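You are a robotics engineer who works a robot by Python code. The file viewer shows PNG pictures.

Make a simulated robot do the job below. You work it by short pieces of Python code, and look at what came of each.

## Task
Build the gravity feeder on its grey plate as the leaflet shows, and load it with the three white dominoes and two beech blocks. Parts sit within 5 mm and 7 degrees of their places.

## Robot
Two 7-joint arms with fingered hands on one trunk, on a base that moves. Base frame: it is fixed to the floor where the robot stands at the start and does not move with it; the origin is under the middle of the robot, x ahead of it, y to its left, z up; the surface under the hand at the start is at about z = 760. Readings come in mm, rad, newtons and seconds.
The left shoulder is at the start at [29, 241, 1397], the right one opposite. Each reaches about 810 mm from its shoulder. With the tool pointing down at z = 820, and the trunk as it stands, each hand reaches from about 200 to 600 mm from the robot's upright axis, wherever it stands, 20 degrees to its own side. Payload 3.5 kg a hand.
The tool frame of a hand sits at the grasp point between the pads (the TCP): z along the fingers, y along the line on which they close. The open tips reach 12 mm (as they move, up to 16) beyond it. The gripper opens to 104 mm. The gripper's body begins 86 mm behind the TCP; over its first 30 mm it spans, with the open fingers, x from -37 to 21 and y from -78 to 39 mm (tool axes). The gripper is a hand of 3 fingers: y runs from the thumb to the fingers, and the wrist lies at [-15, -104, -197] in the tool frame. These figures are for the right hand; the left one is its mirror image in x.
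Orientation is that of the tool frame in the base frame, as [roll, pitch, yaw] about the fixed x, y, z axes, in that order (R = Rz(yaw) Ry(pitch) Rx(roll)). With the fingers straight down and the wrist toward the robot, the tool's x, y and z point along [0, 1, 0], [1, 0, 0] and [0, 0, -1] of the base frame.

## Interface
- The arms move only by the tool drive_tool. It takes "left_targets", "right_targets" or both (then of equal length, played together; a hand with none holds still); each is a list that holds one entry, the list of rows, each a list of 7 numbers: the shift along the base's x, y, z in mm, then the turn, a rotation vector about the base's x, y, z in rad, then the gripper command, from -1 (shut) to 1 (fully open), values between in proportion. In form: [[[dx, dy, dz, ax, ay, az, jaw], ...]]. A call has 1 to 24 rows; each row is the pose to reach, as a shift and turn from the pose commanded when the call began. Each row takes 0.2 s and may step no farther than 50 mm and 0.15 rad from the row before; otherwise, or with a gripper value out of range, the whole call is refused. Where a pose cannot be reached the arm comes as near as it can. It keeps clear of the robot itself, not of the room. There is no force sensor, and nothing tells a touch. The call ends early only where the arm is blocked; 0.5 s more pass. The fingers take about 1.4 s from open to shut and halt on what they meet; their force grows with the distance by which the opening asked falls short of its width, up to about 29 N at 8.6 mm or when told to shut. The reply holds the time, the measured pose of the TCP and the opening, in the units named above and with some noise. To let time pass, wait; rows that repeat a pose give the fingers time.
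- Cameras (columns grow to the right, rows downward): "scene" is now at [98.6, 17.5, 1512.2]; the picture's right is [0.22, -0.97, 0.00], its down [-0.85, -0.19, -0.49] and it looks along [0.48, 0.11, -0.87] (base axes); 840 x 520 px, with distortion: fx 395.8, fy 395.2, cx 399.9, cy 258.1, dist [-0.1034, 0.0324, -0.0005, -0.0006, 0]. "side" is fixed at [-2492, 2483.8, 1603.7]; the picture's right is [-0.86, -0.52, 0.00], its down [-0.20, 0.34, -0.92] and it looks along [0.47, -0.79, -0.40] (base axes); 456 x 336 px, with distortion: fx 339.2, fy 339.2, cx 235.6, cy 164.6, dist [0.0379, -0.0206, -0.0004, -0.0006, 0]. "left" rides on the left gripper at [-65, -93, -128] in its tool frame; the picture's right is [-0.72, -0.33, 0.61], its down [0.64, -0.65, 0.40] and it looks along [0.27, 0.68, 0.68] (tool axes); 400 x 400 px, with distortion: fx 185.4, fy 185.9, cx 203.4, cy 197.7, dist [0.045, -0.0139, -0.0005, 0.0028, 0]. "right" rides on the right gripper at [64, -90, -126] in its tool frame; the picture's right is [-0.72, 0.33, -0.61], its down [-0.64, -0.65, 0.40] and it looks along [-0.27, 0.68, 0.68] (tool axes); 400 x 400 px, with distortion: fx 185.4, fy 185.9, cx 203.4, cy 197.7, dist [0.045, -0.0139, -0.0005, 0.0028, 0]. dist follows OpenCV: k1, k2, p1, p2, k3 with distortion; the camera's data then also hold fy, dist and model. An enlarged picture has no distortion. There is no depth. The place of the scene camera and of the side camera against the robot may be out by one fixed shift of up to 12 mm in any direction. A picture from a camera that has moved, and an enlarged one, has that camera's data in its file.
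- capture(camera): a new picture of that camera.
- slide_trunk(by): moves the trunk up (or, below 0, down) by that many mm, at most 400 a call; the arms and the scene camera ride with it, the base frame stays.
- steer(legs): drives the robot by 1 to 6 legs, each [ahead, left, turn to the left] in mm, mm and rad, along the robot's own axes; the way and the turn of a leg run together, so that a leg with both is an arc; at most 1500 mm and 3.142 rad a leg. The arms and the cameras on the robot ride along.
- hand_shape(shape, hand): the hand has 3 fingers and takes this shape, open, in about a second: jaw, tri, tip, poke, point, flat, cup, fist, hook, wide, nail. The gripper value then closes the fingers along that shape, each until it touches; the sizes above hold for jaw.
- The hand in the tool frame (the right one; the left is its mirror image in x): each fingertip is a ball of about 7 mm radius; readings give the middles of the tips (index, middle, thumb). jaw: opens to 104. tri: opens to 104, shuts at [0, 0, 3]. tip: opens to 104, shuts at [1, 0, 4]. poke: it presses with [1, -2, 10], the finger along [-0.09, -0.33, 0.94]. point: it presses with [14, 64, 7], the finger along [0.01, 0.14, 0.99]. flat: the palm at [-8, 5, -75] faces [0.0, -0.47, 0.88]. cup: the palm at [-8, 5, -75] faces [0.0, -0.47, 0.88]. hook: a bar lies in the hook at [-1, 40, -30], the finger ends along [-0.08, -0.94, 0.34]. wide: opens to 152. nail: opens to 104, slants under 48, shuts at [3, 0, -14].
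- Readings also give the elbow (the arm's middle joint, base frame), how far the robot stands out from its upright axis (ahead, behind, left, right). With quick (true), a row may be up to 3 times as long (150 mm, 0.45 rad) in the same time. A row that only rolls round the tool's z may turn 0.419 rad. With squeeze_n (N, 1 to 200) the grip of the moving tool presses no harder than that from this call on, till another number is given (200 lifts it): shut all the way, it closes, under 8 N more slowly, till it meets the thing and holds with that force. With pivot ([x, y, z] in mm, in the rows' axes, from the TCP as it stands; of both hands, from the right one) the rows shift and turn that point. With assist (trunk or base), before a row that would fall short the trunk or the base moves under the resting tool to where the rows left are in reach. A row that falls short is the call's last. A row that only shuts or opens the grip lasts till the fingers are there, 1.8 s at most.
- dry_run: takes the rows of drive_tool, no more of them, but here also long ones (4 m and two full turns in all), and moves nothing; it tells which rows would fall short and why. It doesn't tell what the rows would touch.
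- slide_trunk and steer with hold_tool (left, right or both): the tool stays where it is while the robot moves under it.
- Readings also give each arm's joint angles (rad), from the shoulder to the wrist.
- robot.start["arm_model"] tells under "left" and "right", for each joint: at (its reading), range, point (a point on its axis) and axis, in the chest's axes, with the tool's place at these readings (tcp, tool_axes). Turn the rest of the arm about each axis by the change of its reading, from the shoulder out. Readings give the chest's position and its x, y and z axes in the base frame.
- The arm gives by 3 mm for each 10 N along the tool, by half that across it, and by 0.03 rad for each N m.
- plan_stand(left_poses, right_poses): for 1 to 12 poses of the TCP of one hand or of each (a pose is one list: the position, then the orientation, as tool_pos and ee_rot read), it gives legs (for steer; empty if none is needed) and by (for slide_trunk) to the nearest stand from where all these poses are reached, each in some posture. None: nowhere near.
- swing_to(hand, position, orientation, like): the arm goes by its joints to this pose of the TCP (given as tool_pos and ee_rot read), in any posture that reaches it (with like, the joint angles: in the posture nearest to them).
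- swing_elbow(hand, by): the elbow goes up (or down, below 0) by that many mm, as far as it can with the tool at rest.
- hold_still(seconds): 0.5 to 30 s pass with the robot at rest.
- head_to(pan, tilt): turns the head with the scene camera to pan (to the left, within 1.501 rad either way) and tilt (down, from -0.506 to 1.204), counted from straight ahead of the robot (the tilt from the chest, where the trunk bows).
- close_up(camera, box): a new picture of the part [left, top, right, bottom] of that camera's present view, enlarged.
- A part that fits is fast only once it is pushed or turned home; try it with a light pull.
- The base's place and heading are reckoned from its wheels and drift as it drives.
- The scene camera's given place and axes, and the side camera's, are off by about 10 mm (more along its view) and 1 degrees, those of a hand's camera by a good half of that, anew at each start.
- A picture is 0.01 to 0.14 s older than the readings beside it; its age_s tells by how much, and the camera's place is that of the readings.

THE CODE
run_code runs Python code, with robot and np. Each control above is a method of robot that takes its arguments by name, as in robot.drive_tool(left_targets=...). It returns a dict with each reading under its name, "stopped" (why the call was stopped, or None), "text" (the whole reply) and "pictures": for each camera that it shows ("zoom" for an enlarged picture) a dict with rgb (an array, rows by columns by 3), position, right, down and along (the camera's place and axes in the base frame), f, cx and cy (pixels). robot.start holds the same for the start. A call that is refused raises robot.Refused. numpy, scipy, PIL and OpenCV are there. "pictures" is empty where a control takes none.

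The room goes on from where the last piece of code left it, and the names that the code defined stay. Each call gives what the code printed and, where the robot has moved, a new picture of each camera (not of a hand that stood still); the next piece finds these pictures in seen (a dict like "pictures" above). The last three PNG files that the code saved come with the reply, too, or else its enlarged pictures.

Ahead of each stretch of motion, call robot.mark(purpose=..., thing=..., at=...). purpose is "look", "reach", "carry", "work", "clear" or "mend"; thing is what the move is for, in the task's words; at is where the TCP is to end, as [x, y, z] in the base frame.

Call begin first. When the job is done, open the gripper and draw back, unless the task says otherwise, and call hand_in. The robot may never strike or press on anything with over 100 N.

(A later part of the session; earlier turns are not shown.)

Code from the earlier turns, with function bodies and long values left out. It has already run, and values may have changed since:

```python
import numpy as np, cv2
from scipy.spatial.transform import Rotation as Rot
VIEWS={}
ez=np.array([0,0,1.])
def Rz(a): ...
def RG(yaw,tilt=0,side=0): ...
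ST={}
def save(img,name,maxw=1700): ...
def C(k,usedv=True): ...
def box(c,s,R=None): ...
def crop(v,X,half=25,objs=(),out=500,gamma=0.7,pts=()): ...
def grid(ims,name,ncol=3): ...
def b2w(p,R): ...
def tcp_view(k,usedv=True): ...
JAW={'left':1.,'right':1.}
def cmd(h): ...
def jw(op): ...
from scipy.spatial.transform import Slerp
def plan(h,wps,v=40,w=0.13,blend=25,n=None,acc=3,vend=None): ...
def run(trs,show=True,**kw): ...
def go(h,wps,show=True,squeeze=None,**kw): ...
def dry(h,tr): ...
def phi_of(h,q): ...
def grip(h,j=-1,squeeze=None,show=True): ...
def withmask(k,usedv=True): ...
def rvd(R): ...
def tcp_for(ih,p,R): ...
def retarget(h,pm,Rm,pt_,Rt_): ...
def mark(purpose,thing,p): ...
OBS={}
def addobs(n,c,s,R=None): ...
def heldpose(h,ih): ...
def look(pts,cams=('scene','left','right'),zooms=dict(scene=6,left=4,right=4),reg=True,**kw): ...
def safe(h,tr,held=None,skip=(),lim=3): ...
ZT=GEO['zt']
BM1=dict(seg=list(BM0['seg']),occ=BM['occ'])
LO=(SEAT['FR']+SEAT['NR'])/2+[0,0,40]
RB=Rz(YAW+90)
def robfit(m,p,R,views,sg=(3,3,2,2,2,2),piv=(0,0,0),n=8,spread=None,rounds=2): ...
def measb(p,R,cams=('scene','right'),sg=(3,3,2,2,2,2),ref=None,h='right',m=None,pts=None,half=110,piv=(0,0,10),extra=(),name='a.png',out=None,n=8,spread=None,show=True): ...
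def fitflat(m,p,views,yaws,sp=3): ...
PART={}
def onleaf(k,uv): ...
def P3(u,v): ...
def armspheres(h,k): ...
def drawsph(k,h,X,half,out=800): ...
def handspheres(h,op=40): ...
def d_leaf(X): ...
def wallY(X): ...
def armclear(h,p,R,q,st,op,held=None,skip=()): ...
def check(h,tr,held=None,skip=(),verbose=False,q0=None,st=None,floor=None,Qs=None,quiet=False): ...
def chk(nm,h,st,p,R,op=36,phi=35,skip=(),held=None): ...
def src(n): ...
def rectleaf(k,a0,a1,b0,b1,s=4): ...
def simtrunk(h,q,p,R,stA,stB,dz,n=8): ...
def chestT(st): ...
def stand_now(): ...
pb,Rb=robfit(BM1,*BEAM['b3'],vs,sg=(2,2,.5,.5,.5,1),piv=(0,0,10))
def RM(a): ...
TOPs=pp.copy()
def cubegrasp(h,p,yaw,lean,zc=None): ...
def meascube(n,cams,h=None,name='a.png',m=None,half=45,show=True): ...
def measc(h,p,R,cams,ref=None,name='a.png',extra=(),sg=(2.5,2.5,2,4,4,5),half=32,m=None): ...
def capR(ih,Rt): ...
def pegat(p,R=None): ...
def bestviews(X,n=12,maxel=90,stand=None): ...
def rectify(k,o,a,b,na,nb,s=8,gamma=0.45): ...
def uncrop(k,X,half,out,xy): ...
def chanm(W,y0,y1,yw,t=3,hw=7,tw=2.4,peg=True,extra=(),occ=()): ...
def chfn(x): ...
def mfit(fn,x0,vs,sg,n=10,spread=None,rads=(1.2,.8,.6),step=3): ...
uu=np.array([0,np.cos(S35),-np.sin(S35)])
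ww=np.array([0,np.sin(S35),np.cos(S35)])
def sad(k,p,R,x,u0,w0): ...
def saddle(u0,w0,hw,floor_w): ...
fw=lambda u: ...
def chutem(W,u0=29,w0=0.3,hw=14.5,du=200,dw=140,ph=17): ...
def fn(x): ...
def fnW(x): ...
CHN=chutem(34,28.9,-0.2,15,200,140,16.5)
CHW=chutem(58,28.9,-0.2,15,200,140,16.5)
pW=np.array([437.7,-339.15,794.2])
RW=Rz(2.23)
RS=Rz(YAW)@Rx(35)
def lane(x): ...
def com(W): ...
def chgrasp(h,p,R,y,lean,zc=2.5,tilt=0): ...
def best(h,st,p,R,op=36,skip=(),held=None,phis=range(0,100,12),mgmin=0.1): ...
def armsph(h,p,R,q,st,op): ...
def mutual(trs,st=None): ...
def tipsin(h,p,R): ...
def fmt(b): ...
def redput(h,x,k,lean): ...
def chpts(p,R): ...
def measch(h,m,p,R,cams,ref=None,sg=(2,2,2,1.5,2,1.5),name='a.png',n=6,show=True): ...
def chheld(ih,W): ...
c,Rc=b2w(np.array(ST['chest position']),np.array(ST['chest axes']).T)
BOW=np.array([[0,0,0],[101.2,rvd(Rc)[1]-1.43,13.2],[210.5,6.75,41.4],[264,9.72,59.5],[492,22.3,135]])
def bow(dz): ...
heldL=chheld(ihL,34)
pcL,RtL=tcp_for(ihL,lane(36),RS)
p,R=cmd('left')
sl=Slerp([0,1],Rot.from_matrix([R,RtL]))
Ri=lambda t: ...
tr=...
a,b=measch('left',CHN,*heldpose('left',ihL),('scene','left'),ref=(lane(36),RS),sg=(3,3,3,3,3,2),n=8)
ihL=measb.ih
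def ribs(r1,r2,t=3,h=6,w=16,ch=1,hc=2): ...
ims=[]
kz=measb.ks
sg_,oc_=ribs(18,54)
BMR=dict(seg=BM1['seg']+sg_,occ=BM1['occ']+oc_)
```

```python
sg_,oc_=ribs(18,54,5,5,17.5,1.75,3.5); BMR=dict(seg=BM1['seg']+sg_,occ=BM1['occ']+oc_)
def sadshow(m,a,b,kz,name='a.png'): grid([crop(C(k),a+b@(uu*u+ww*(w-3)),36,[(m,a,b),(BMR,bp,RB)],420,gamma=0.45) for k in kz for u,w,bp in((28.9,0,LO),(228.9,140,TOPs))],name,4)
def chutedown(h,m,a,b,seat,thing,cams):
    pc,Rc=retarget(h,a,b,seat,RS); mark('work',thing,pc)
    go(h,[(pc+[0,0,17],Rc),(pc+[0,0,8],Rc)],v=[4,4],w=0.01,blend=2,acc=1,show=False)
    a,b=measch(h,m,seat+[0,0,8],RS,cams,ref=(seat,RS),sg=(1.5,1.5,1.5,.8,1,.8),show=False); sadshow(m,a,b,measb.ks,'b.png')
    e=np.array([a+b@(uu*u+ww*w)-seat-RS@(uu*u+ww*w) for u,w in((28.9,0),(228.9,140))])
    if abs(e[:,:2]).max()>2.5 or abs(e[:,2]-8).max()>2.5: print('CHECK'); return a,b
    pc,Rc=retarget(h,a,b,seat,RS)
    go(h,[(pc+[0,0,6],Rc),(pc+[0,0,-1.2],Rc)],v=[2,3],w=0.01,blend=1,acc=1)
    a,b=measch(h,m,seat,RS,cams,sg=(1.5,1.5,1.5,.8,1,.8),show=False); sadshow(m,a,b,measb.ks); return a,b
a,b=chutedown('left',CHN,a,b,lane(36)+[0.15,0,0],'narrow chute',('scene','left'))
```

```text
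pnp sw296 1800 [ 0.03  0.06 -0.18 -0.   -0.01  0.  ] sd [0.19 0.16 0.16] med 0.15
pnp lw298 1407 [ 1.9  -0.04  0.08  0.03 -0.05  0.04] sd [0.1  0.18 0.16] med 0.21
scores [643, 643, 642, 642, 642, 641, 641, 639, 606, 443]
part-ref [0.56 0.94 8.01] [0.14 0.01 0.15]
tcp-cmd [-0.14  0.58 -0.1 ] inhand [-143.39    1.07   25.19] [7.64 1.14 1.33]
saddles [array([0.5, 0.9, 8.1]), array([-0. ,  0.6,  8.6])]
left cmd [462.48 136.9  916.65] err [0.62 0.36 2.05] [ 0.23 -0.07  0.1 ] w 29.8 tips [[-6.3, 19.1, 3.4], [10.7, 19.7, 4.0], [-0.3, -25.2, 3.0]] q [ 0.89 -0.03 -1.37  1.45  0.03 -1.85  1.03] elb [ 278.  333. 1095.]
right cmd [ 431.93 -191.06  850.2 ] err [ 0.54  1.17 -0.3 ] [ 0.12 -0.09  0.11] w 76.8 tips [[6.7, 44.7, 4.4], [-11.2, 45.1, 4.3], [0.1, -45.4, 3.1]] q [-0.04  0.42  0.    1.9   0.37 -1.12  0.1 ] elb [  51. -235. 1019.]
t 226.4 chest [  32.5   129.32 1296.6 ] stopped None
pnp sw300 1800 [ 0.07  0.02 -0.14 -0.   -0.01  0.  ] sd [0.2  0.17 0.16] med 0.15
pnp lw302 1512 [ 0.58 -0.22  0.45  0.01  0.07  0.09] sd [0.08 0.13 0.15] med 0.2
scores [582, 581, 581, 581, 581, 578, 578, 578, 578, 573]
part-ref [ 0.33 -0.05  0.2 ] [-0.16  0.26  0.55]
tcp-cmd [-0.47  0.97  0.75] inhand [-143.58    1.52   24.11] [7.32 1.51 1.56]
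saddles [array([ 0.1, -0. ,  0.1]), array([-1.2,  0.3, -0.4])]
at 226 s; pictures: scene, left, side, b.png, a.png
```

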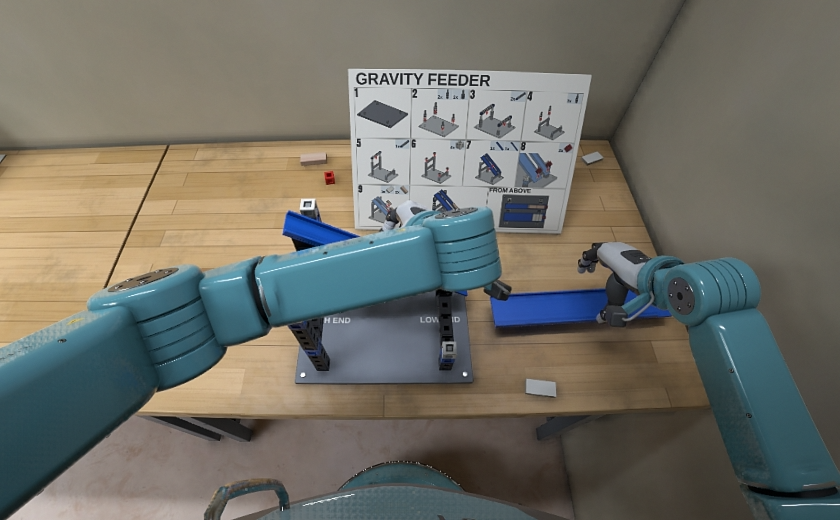

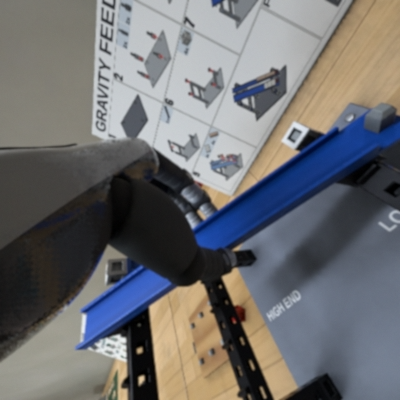

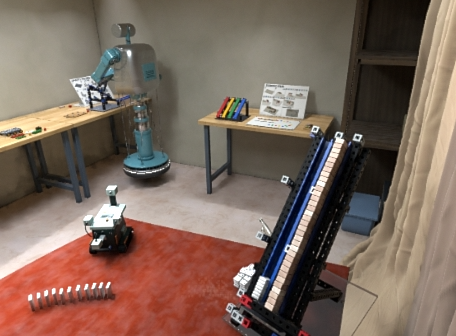

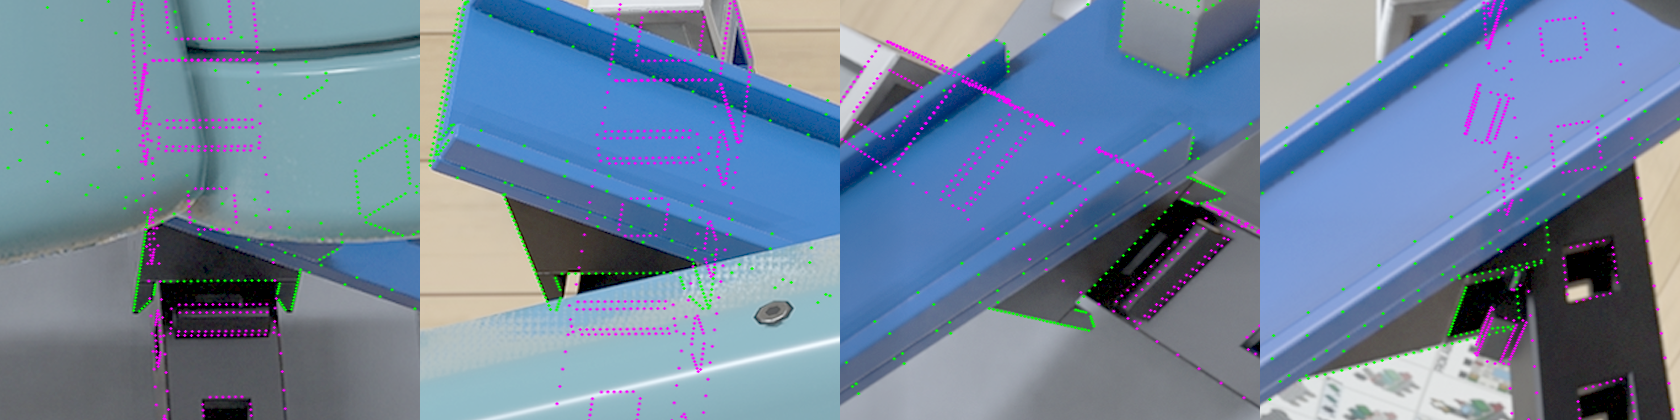

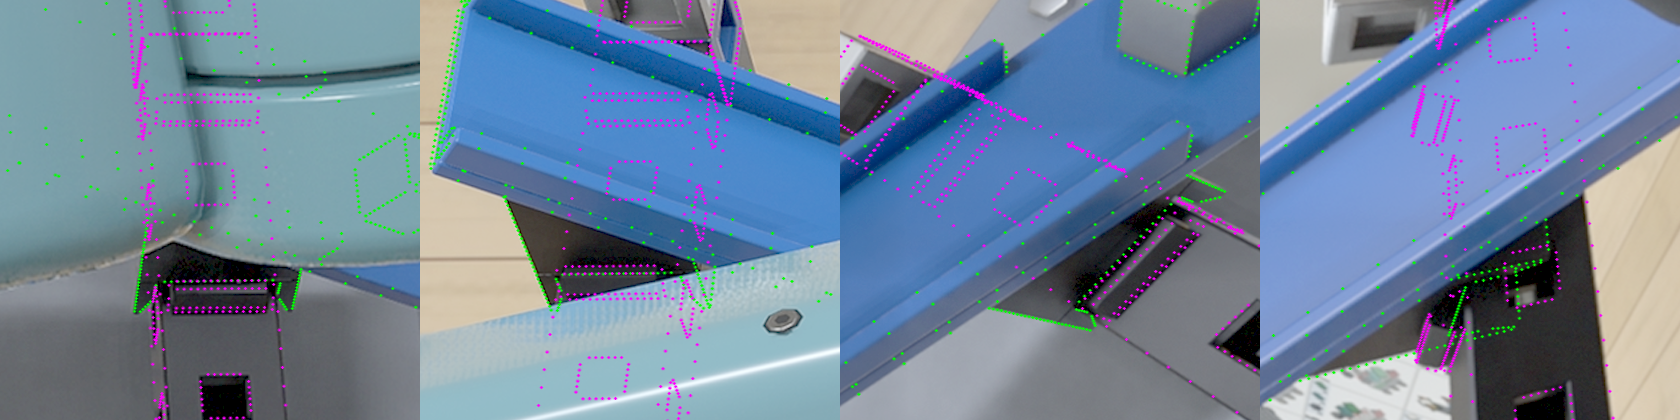

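```python
CHNp=(a.copy(),b.copy())
def chuteobs(n,p,R,W):
    OBS[n+'_f']=box(p+R@[0,146,-1.5],(W,318,3),R)
    for s in(-1,1): OBS[n+f'_w{s}']=box(p+R@[s*(W-3)/2,161,3.5],(3,288,7),R)
    OBS[n+'_p']=box(p+R@[0,0,8.2],(11,11,16.5),R)
chuteobs('N',lane(36),RS,34)
v=C('sw288'); save(VIEWS['sw288']['rgb'][550:900,200:800],'b.png')
im=rectify('s157',[0,0,ZT+3],[0,-1,0],[1,0,0],(-420,-320),(410,510),8,0.7).copy()
for i in range(0,101,10): cv2.putText(im,str(420-i),(i*8,795),0,0.4,(255,0,0)); cv2.putText(im,str(510-i),(0,i*8+4),0,0.4,(255,0,0))
im2=rectify('sw288',[0,0,ZT+3],[0,-1,0],[1,0,0],(-420,-320),(410,510),8,0.7)
grid([im,im2],'a.png',2); print(PART['red1'])
```

```text
(array([458.2 , 348.99, 759.78]), np.float64(-42.1137258960159))
at 226 s; pictures: b.png, a.png
```

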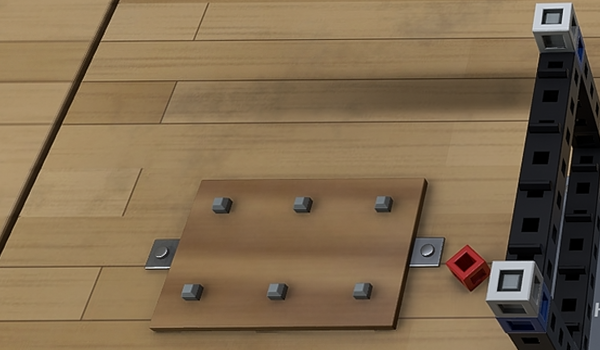

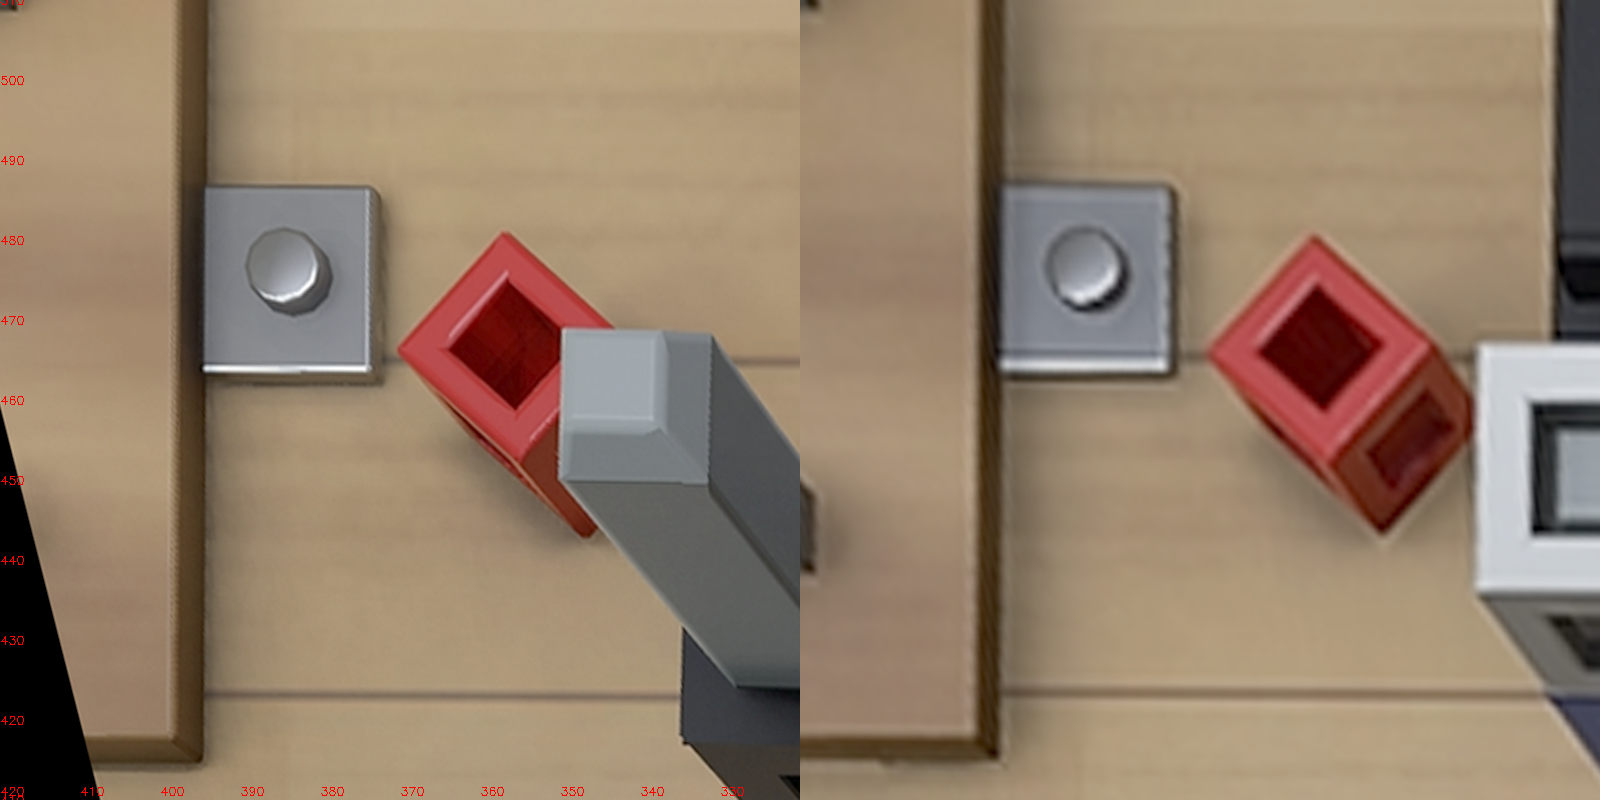

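```python
addobs('holder',(475,485,ZT+4),(120,180,8)); addobs('hpegs',(475,485,ZT+10),(82,132,20)); addobs('brack',(475,384,ZT+1.5),(24,22,3)); addobs('bolt',(475,384,ZT+3.5),(10,10,7))
gr1,Rgr1=cubegrasp('left',PART['red1'][0],PART['red1'][1],-28,zc=17); st=stand_now()
chk('red1','left',st,gr1,Rgr1,34,30,skip=('red1',))
p,R=cmd('left'); j0=JAW['left']; JAW['left']=jw(50); nS=RS[:,2]
trL=plan('left',[(p+nS*32,R),((440,175,1030),RG(-8,0,10),jw(42)),((430,290,1065),RG(-25,0,-8),jw(36)),((440,385,985),RG(-38,0,-22)),(gr1+[0,12,75],Rgr1)],v=[11,30,34,34,30],blend=[14,50,60,50]); check('left',trL,verbose=True)
JAW['left']=j0
ks=look(chpts(pW,RW),('scene','right')); vs=[withmask(k) for k in ks]
a,b=robfit(CHW,pW,RW,vs,sg=(1,1,.5,.2,.5,.3),piv=(0,146,0),n=4); print(a-pW,rvd(b@RW.T)); eR=tcp_view(ks[1])[0]-cmd('right')[0]; print(eR)
grid([crop(v,pW+RW@[0,146,0],175,[(CHW,a,b)],850) for v in vs],'a.png',2)
```

```text
red1       [ 0.47  0.36 -0.21  0.91  1.25 -1.22 -0.9 ] {'reach': 35, 'mg': np.float64(0.76), 'table': 1, 'holder': 16, 'hpegs': 27, 'brack': 21, 'bolt': 28}
0 [462. 135. 920.] [ 0.9  -0.03 -1.37  1.45  0.03 -1.85  1.03] 55 {'N_f': 7, 'N_w-1': 6, 'N_w1': 10}
1 [462. 131. 925.] [ 0.91 -0.04 -1.36  1.45  0.03 -1.86  1.02] 55 {'N_f': 11, 'N_w-1': 7, 'N_w1': 11}
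2 [462. 125. 934.] [ 0.92 -0.06 -1.36  1.45  0.04 -1.88  1.02] 55 {'N_f': 19, 'N_w-1': 13, 'N_w1': 15}
3 [462. 122. 943.] [ 0.93 -0.07 -1.35  1.46  0.05 -1.9   1.01] 55 {'N_f': 27, 'N_w-1': 21, 'N_w1': 21}
4 [457. 133. 966.] [ 0.93  0.02 -1.29  1.64  0.09 -1.93  0.99] 54 {'N_w1': 29}
5 [450. 149. 989.] [ 0.92  0.11 -1.22  1.81  0.14 -1.95  0.98] 53 {}
6 [ 445.  166. 1011.] [ 0.91  0.2  -1.14  1.96  0.21 -1.95  0.96] 52 {}
7 [ 440.  187. 1028.] [ 0.89  0.3  -1.05  2.09  0.3  -1.91  0.93] 51 {}
8 [ 437.  215. 1042.] [ 0.85  0.44 -0.92  2.19  0.44 -1.82  0.86] 51 {}
9 [ 434.  245. 1051.] [ 0.79  0.59 -0.78  2.25  0.62 -1.69  0.77] 51 {}
10 [ 433.  275. 1053.] [ 0.71  0.73 -0.65  2.25  0.81 -1.52  0.65] 53 {}
11 [ 433.  303. 1046.] [ 0.63  0.84 -0.55  2.2   0.99 -1.37  0.5 ] 56 {}
12 [ 434.  329. 1032.] [ 0.55  0.92 -0.49  2.11  1.15 -1.25  0.32] 59 {}
13 [ 437.  354. 1011.] [ 0.49  0.96 -0.45  1.98  1.32 -1.17  0.11] 61 {}
14 [440. 371. 987.] [ 0.46  0.94 -0.44  1.83  1.46 -1.15 -0.1 ] 61 {}
15 [443. 377. 963.] [ 0.45  0.91 -0.45  1.72  1.51 -1.15 -0.23] 61 {}
16 [447. 376. 936.] [ 0.45  0.86 -0.47  1.62  1.52 -1.14 -0.32] 60 {}
17 [450. 371. 908.] [ 0.46  0.8  -0.49  1.52  1.52 -1.13 -0.41] 58 {}
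18 [454. 366. 880.] [ 0.48  0.73 -0.52  1.39  1.53 -1.13 -0.5 ] 56 {}
19 [457. 362. 861.] [ 0.49  0.68 -0.53  1.3   1.54 -1.13 -0.57] 55 {}
20 [458. 361. 852.] [ 0.5   0.66 -0.53  1.25  1.55 -1.13 -0.61] 54 {}
21 rows, end phi 54 q [ 0.5   0.66 -0.53  1.25  1.55 -1.13 -0.61] {'mg': (0.06, 6), 'N_f': (7.12, 0), 'N_w-1': (6.17, 0), 'N_w1': (9.68, 0)}
pnp rw305 1602 [ 0.43 -0.96  1.32 -0.01  0.07  0.14] sd [0.08 0.09 0.16] med 0.2
scores [555, 552, 552, 550, 549, 548, 548, 544]
[ 0.14 -0.19 -0.28] [0.09 0.07 0.01]
[ 1.14  0.06 -0.63]
at 226 s; pictures: a.png
```

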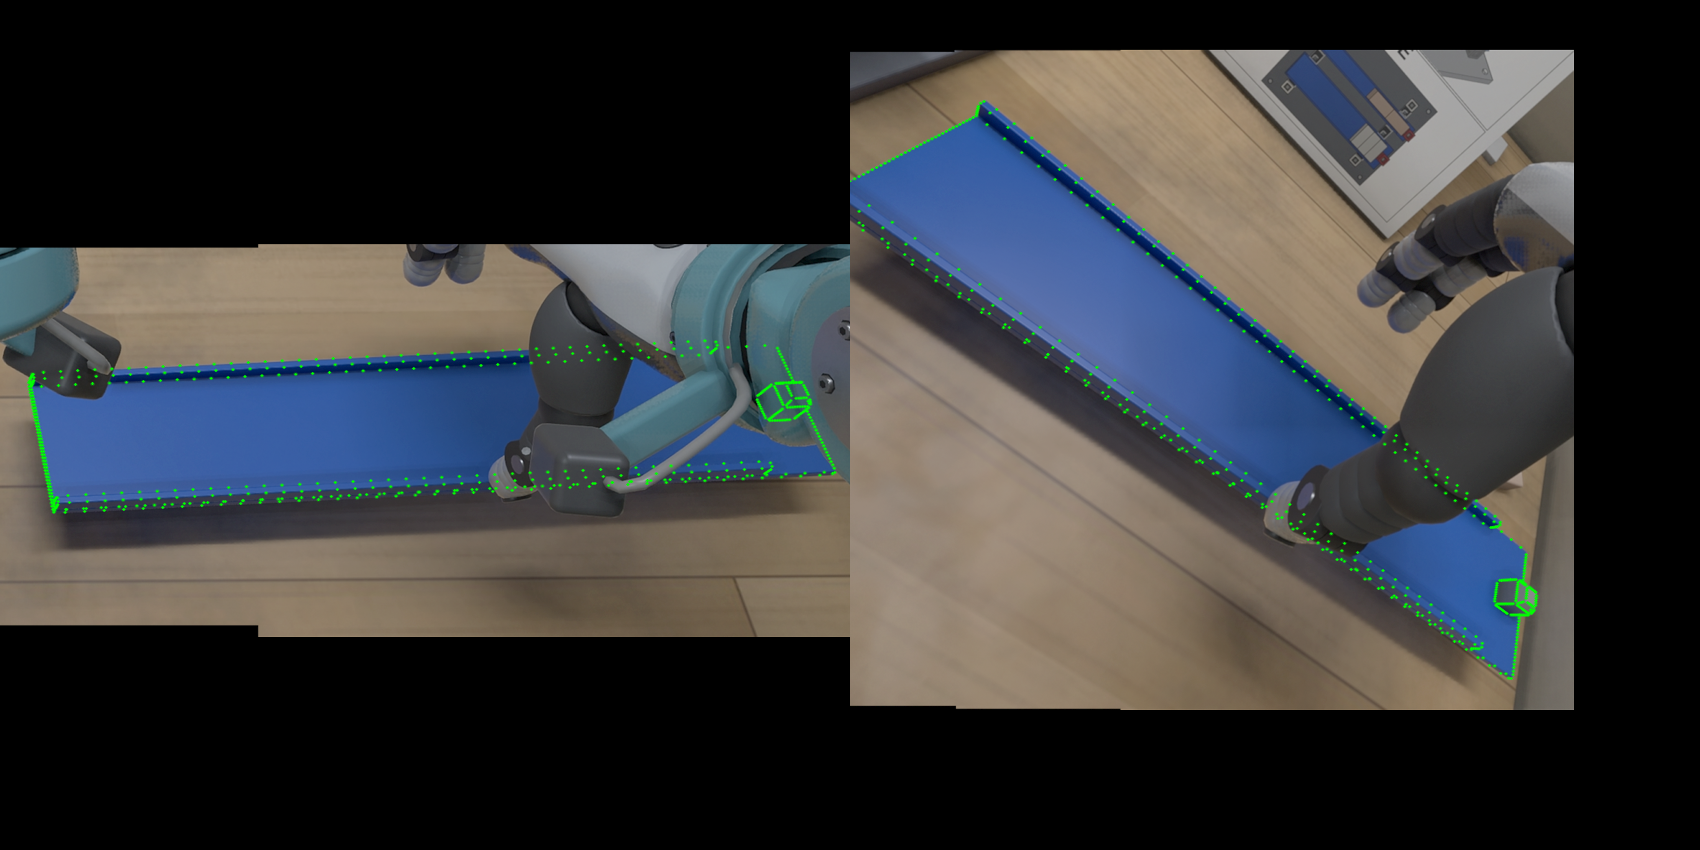

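```python
mark('clear','narrow chute',gr1+[0,12,75]); grip('left',jw(50),show=False); p,R=cmd('left')
trL=plan('left',[(p+nS*32,R),((440,175,1025),RG(-12,0,4),jw(42)),((430,290,1062),RG(-27,0,-10),jw(36)),((440,385,985),RG(-38,0,-22)),(gr1+[0,12,75],Rgr1)],v=[11,30,34,34,30],blend=[14,50,60,50]); safe('left',trL)
gW,RgW=chgrasp('right',pW+[0.1,-0.1,-0.2],RW,148.5,0,zc=2.4); gW=gW+RgW@[0,1.2,0]-eR
trR=plan('right',[(gW+[0,0,22],RgW,jw(74)),(gW,RgW)],v=[12,8],blend=10,acc=2); trR=[(*cmd('right'),JAW['right'])]*(len(trL)-len(trR))+trR; safe('right',trR,skip=('wide',))
mutual({'left':trL,'right':trR}); run({'left':trL,'right':trR})
a,b=measch('right',CHW,pW,RW,('scene','right'),sg=(1,1,.5,.2,.5,.3),n=3); o=tipsin('right',a,b)
```

```text
21 rows, end phi 56 q [ 0.51  0.67 -0.56  1.25  1.57 -1.11 -0.61] {'mg': (0.1, 3), 'N_f': (7.11, 0), 'N_w-1': (6.17, 0), 'N_w1': (9.68, 0)}
21 rows, end phi 30 q [-0.04  0.38 -0.03  1.74  0.34 -0.97  0.06] {'mg': (0.61, 0), 'table': (29.25, 20)}
mutual 86 3
left cmd [457.97 360.73 851.78] err [-1.03 -0.78  0.52] [-0.14 -0.05 -0.11] w 36.5 tips [[-5.4, 24.2, 3.3], [10.1, 25.0, 3.6], [0.5, -25.0, 3.1]] q [ 0.58  0.74 -0.73  1.25  1.7  -1.02 -0.62] elb [ 190.  558. 1101.]
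right cmd [ 432.03 -189.68  800.53] err [-0.48  0.41 -0.43] [0.11 0.03 0.11] w 74.8 tips [[5.3, 44.0, 4.8], [-10.5, 43.9, 3.8], [0.6, -44.8, 2.7]] q [-0.04  0.38 -0.04  1.74  0.34 -0.96  0.06] elb [  49. -226. 1014.]
t 232.5 chest [  32.59  129.31 1296.9 ] stopped None
pnp sw307 1800 [ 0.08  0.07 -0.14 -0.   -0.    0.  ] sd [0.18 0.16 0.13] med 0.15
pnp rw309 1487 [ 0.66  0.79  0.63 -0.08 -0.05 -0.04] sd [0.05 0.08 0.13] med 0.21
scores [518, 517, 517, 516, 516, 512]
part-ref [ 0.11 -0.19  0.03] [0.05 0.06 0.04]
tcp-cmd [ 1.17 -0.   -0.86] inhand [-149.73   -1.62    5.33] [ 0.01  0.11 -0.12]
saddles [array([ 0.1, -0.2,  0.1]), array([-0.1, -0.2,  0.3])]
tips in part [[45.3, 155.1, 0.6], [45.2, 139.3, 1.6], [-43.5, 150.2, 2.5]]
at 232 s; pictures: scene, right, left, side, a.png
```

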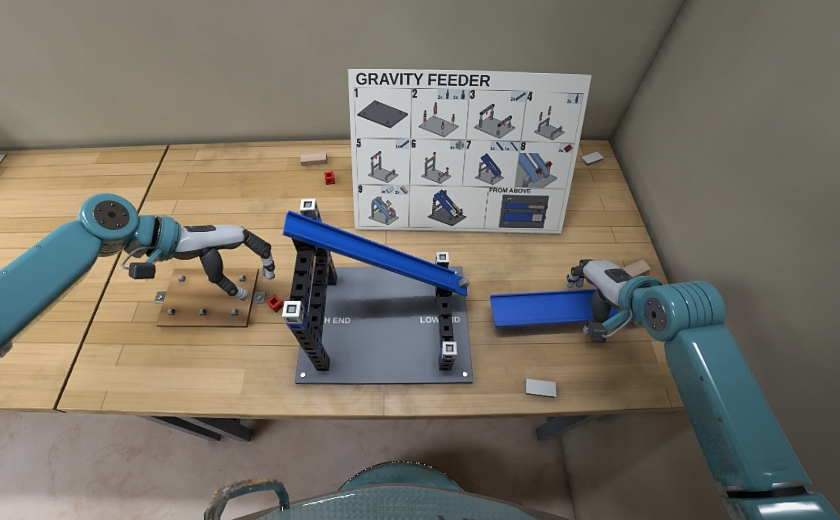

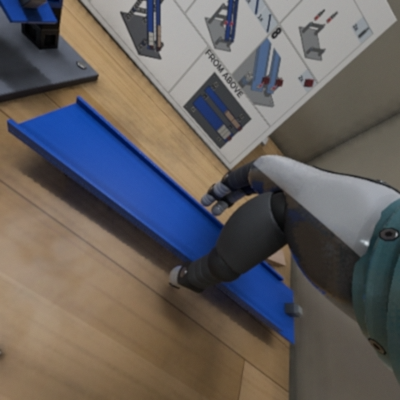

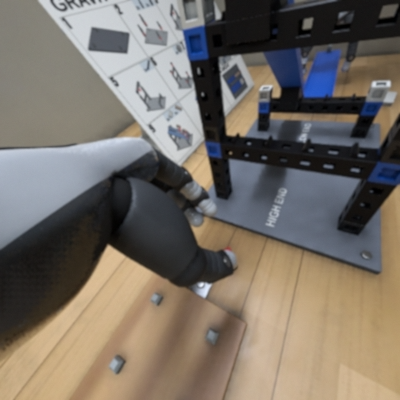

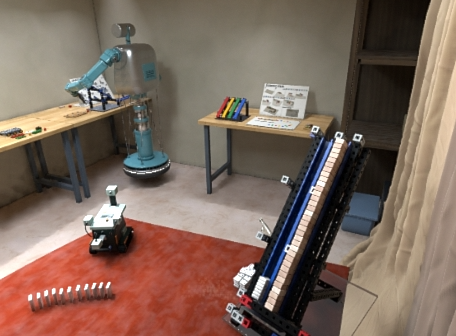

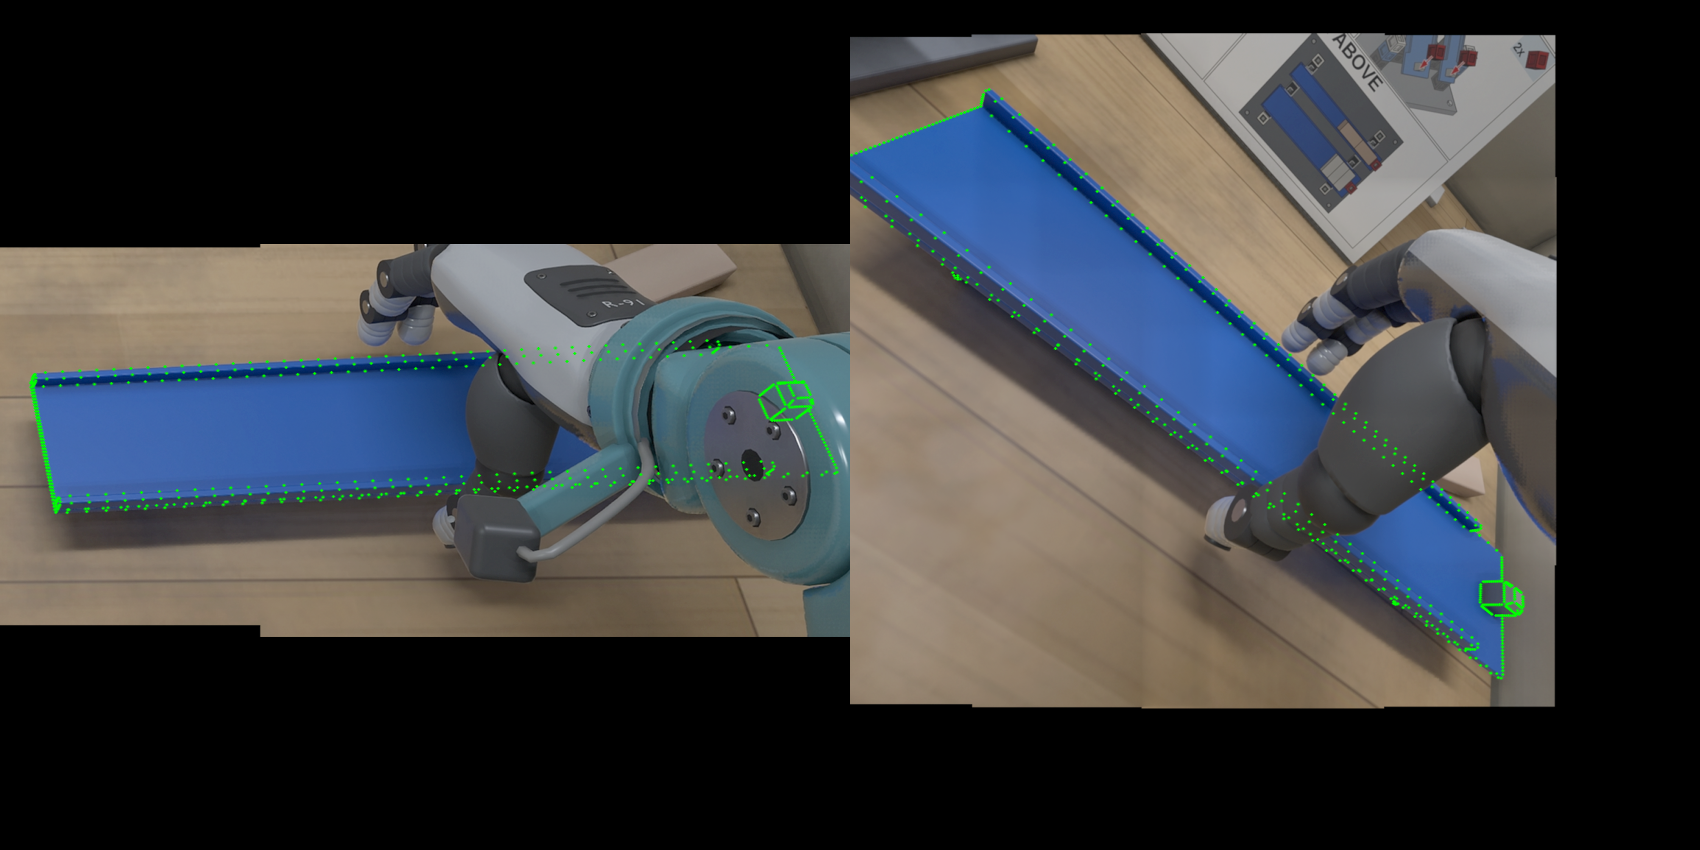

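```python
p,R=cmd('right'); run({'right':[(p+[0,0,0.7],R,-1)]*7},squeeze_n=7.8)
a,b=measch('right',CHW,pW,RW,('scene','right'),sg=(2,2,.7,.5,1.5,1.5),n=8); o=tipsin('right',a,b); ihR=measb.ih
heldR=chheld(ihR,58); OBS.pop('wide'); pcR,RtR=tcp_for(ihR,lane(-36),RS); p,R=cmd('right'); print(pcR,rvd(RtR@RG(0).T))
sl=Slerp([0,1],Rot.from_matrix([R,RtR])); Ri=lambda t:sl(t).as_matrix()
tr=plan('right',[(p+[0,0,28],R),((412,-130,900),Ri(0.45)),((392,40,965),Ri(0.95)),(pcR+[0,-12,48],RtR),(pcR+[0,0,26],RtR)],v=[7,22,26,22,8],w=0.07,blend=[18,60,40,14],acc=4)
check('right',tr,heldR); mutual({'right':tr}); dry('right',tr)
```

```text
left cmd [457.97 360.73 851.78] err [-1.01 -0.68  0.52] [-0.06 -0.12  0.  ] w 36.5 tips [[-5.4, 24.2, 3.3], [10.1, 25.0, 3.6], [0.5, -25.0, 3.1]] q [ 0.58  0.74 -0.73  1.25  1.7  -1.02 -0.62] elb [ 190.  558. 1101.]
right cmd [ 432.03 -189.68  801.23] err [1.32 0.28 0.07] [0.11 0.03 0.11] w 52.7 tips [[6.0, 33.0, 3.7], [-10.8, 33.0, 4.2], [-0.3, -36.3, 4.0]] q [-0.04  0.38 -0.03  1.74  0.34 -0.96  0.06] elb [  49. -226. 1014.]
t 234.8 chest [  32.58  129.21 1296.9 ] stopped None
pnp sw311 1800 [ 0.12  0.04 -0.1  -0.    0.   -0.  ] sd [0.18 0.16 0.13] med 0.15
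pnp rw313 1532 [ 0.3  -0.49  0.04  0.   -0.05 -0.07] sd [0.05 0.08 0.14] med 0.22
scores [521, 520, 519, 519, 518, 516, 516, 516, 514, 510]
part-ref [-1.96 -0.28 -0.02] [ 0.06  0.16 -0.25]
tcp-cmd [ 1.21  0.08 -0.84] inhand [-149.81   -3.66    6.06] [ 0.01  0.22 -0.37]
saddles [array([-1.9, -0.3,  0. ]), array([-0.8, -0.2,  0.3])]
tips in part [[35.6, 156.0, 2.5], [35.7, 139.2, 2.0], [-33.6, 149.3, 1.9]]
[390.89 141.39 920.37] [34.99 -0.43 -0.03]
26 rows, end phi -8 q [-0.06 -0.11 -0.41  2.13  0.1  -1.22  0.54] {'mg': (0.24, 16), 'chest': (-46.91, 25), 'table': (2.87, 0), 'NL': (41.01, 25), 'NR': (17.51, 25), 'lobeam': (9.84, 25), 'NLp': (22.16, 25), 'be1': (41.77, 0), 'topbeam': (9.31, 25), 'capN': (16.58, 25), 'capNR': (15.86, 25), 'N_f': (32.85, 25), 'N_w-1': (27.42, 25), 'N_p': (31.86, 6)}
mutual 202 25
every row is in reach
right fingertips at the last pose, as now bent (base frame): [[402.0, 201.0, 947.0], [403.0, 187.0, 937.0], [334.0, 187.0, 944.0]]
at 235 s; pictures: scene, right, side, a.png
```

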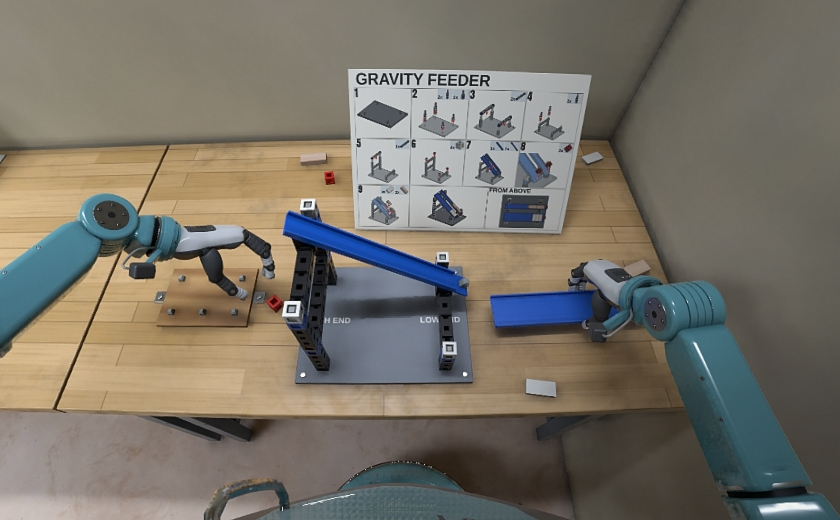

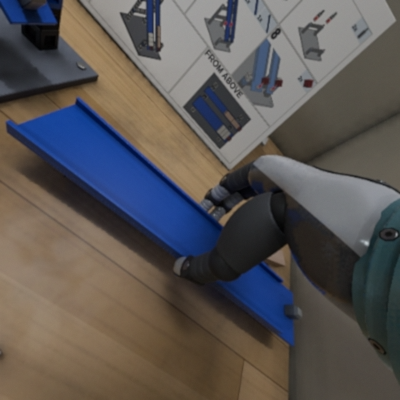

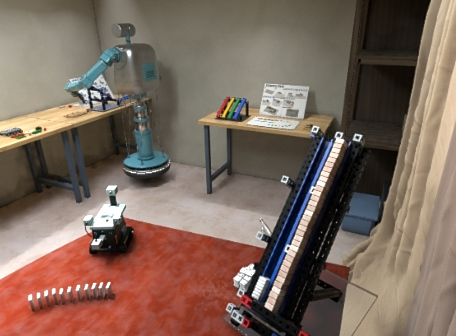

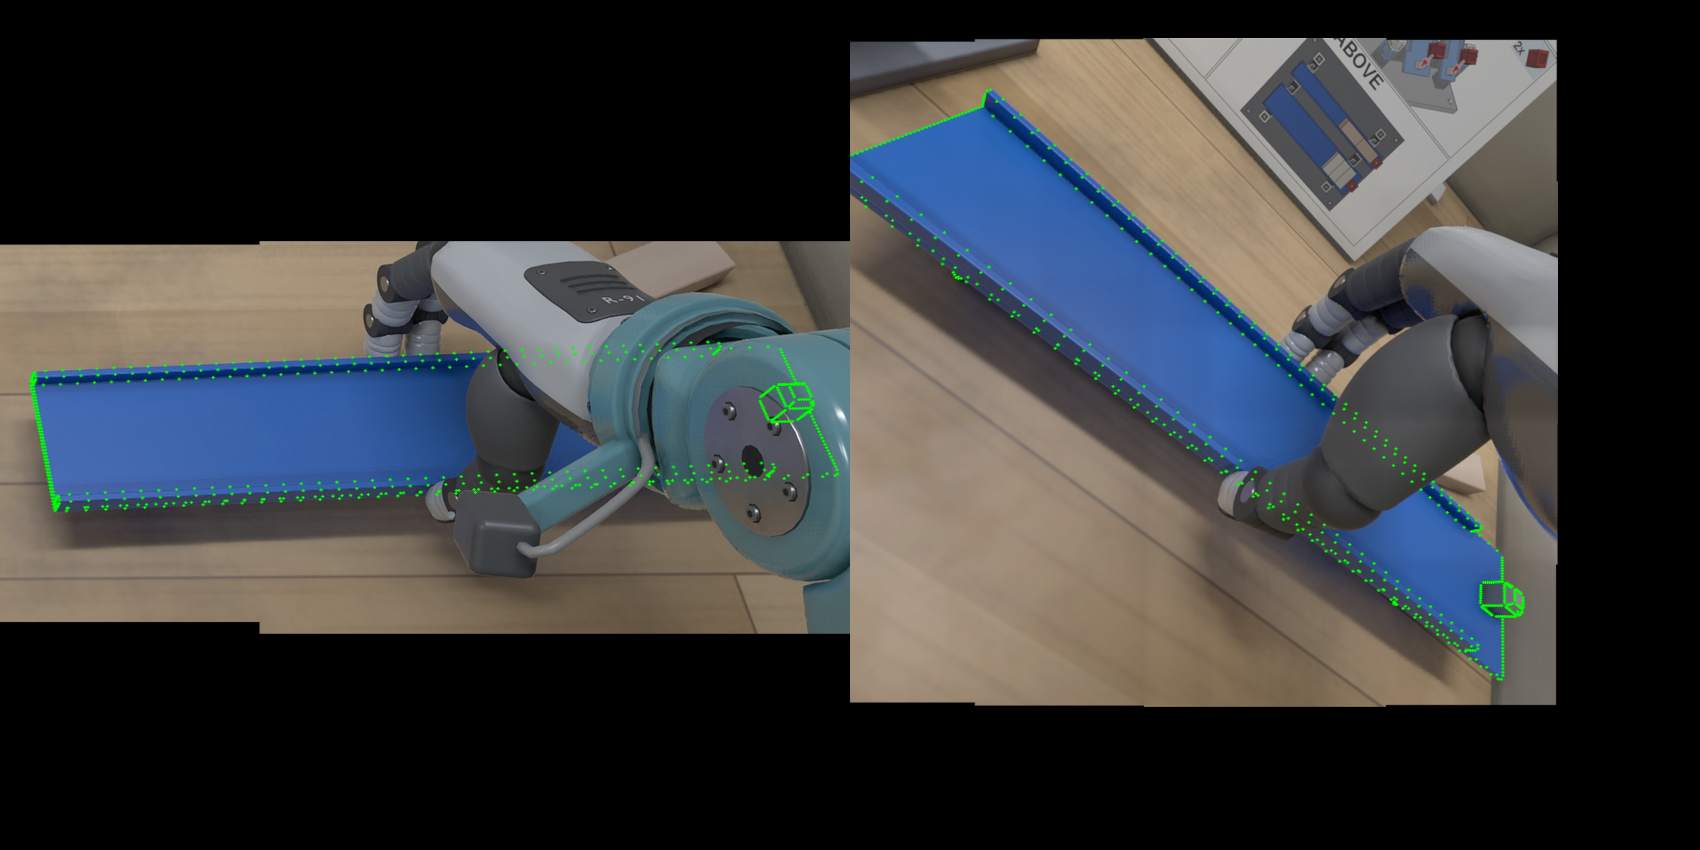

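```python
mark('carry','wide chute',pcR+[0,0,26]); run({'right':tr[:11]})
a,b=measch('right',CHW,*heldpose('right',ihR),('scene','right'),sg=(3,3,3,3,3,2),n=10); ihR=measb.ih; print(phi_of('right',ST['right_joint angles']))
```

```text
left cmd [457.97 360.73 851.78] err [-0.93 -0.79  0.42] [-0.06 -0.12  0.  ] w 36.5 tips [[-5.4, 24.2, 3.3], [10.1, 25.0, 3.6], [0.5, -25.0, 3.1]] q [ 0.58  0.74 -0.73  1.25  1.7  -1.02 -0.62] elb [ 190.  558. 1101.]
right cmd [ 409.41 -103.63  908.18] err [-0.13  1.09 -0.08] [0.25 0.31 0.26] w 52.7 tips [[6.0, 33.0, 3.7], [-10.8, 33.0, 4.2], [-0.3, -36.3, 4.0]] q [-0.07  0.34  0.03  2.12  0.55 -1.26  0.25] elb [  41. -214. 1011.]
t 237.7 chest [  32.68  129.19 1296.9 ] stopped None
pnp sw315 1800 [ 0.06  0.08 -0.19 -0.   -0.01  0.  ] sd [0.17 0.16 0.13] med 0.15
pnp rw317 1121 [ 0.46 -1.11 -0.09 -0.02  0.15 -0.03] sd [0.14 0.09 0.15] med 0.14
scores [630, 630, 630, 629, 599, 475, 410, 374, 349, 345]
part-ref [ 1.14  0.16 -2.  ] [0.19 0.47 0.34]
tcp-cmd [ 0.66 -0.17 -1.36] inhand [-149.72   -3.39    6.31] [ 0.02  0.42 -0.3 ]
saddles [array([ 0.9,  0.2, -1.9]), array([ 0.2, -0.1, -1.1])]
24.189916416753583
at 238 s; pictures: scene, right, side, a.png
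```

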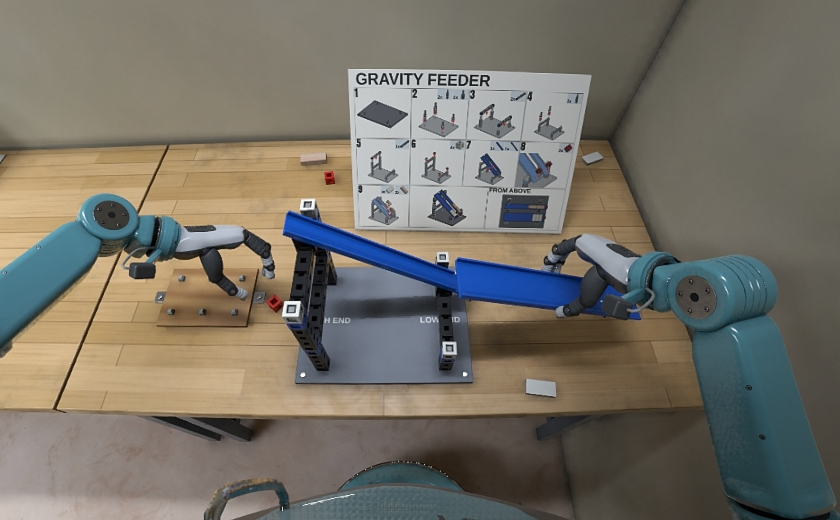

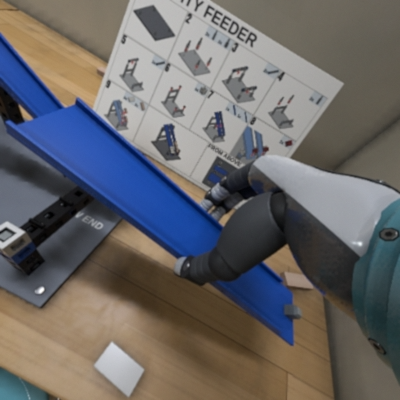

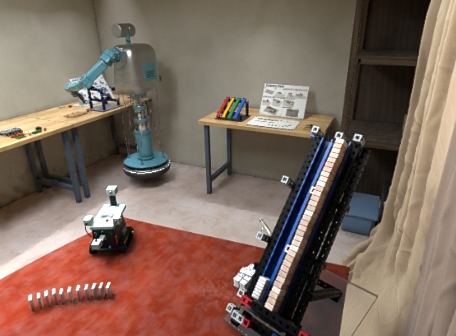

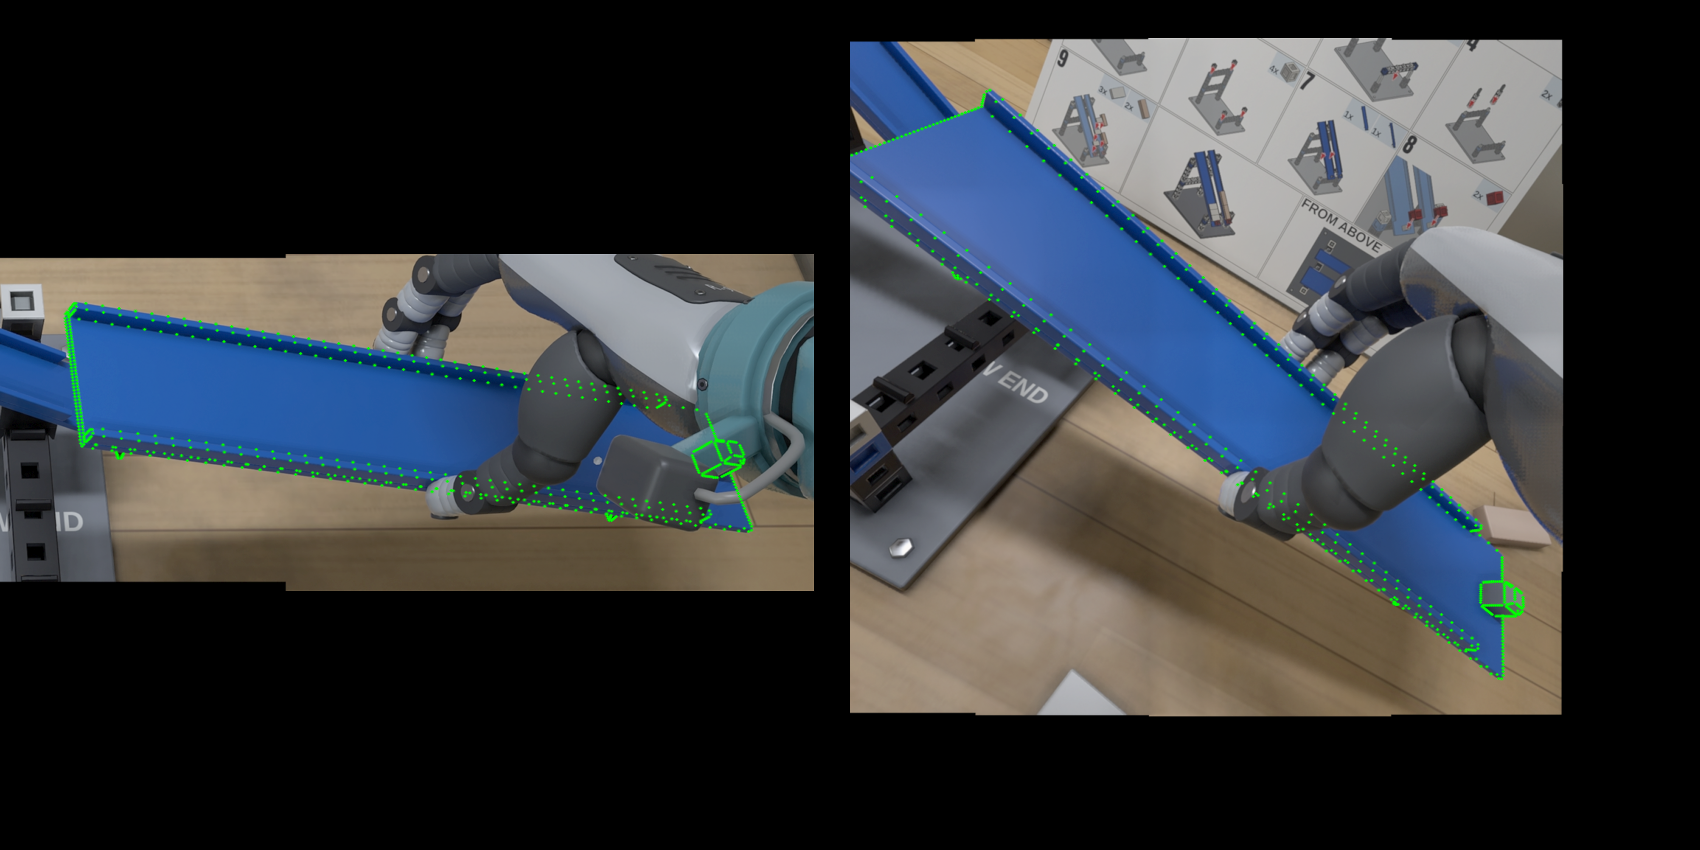

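```python
r=run({'right':tr[11:]}); print(phi_of('right',ST['right_joint angles']))
a,b=measch('right',CHW,*heldpose('right',ihR),('scene','right'),ref=(lane(-36),RS),sg=(3,3,3,2,2,2),n=10,name='c.png'); ihR=measb.ih
sadshow(CHW,a,b,measb.ks)
```

```text
left cmd [457.97 360.73 851.78] err [-1.01 -0.68  0.42] [-0.06 -0.12  0.  ] w 36.5 tips [[-5.4, 24.2, 3.3], [10.1, 25.0, 3.6], [0.5, -25.0, 3.1]] q [ 0.58  0.74 -0.73  1.25  1.7  -1.02 -0.62] elb [ 189.  558. 1100.]
right cmd [390.89 141.39 946.37] err [ 0.35  0.04 -0.37] [ 0.13  0.18 -0.01] w 52.2 tips [[6.0, 33.0, 3.7], [-10.8, 33.0, 4.2], [-0.3, -36.3, 4.0]] q [ 0.13  0.23 -0.67  2.13  0.14 -1.18  0.99] elb [  93. -163. 1003.]
t 241.1 chest [  32.68  129.19 1296.6 ] stopped None
18.045612814519874
pnp sw319 1800 [ 0.14  0.04 -0.23 -0.   -0.    0.  ] sd [0.17 0.16 0.13] med 0.16
pnp rw321 1157 [-0.39 -0.15  0.35  0.18  0.14  0.07] sd [0.14 0.12 0.14] med 0.15
scores [598, 590, 566, 473, 472, 471, 413, 406, 375, 355]
part-ref [ 0.75 -1.71 27.74] [-1.13  0.4   0.11]
tcp-cmd [ 0.97 -0.04 -0.45] inhand [-149.93   -3.76    3.1 ] [-1.21  0.49 -0.48]
saddles [array([ 0.7, -1.7, 27.2]), array([ 1.3,  1. , 23.2])]
at 241 s; pictures: scene, right, side, c.png, a.png
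```

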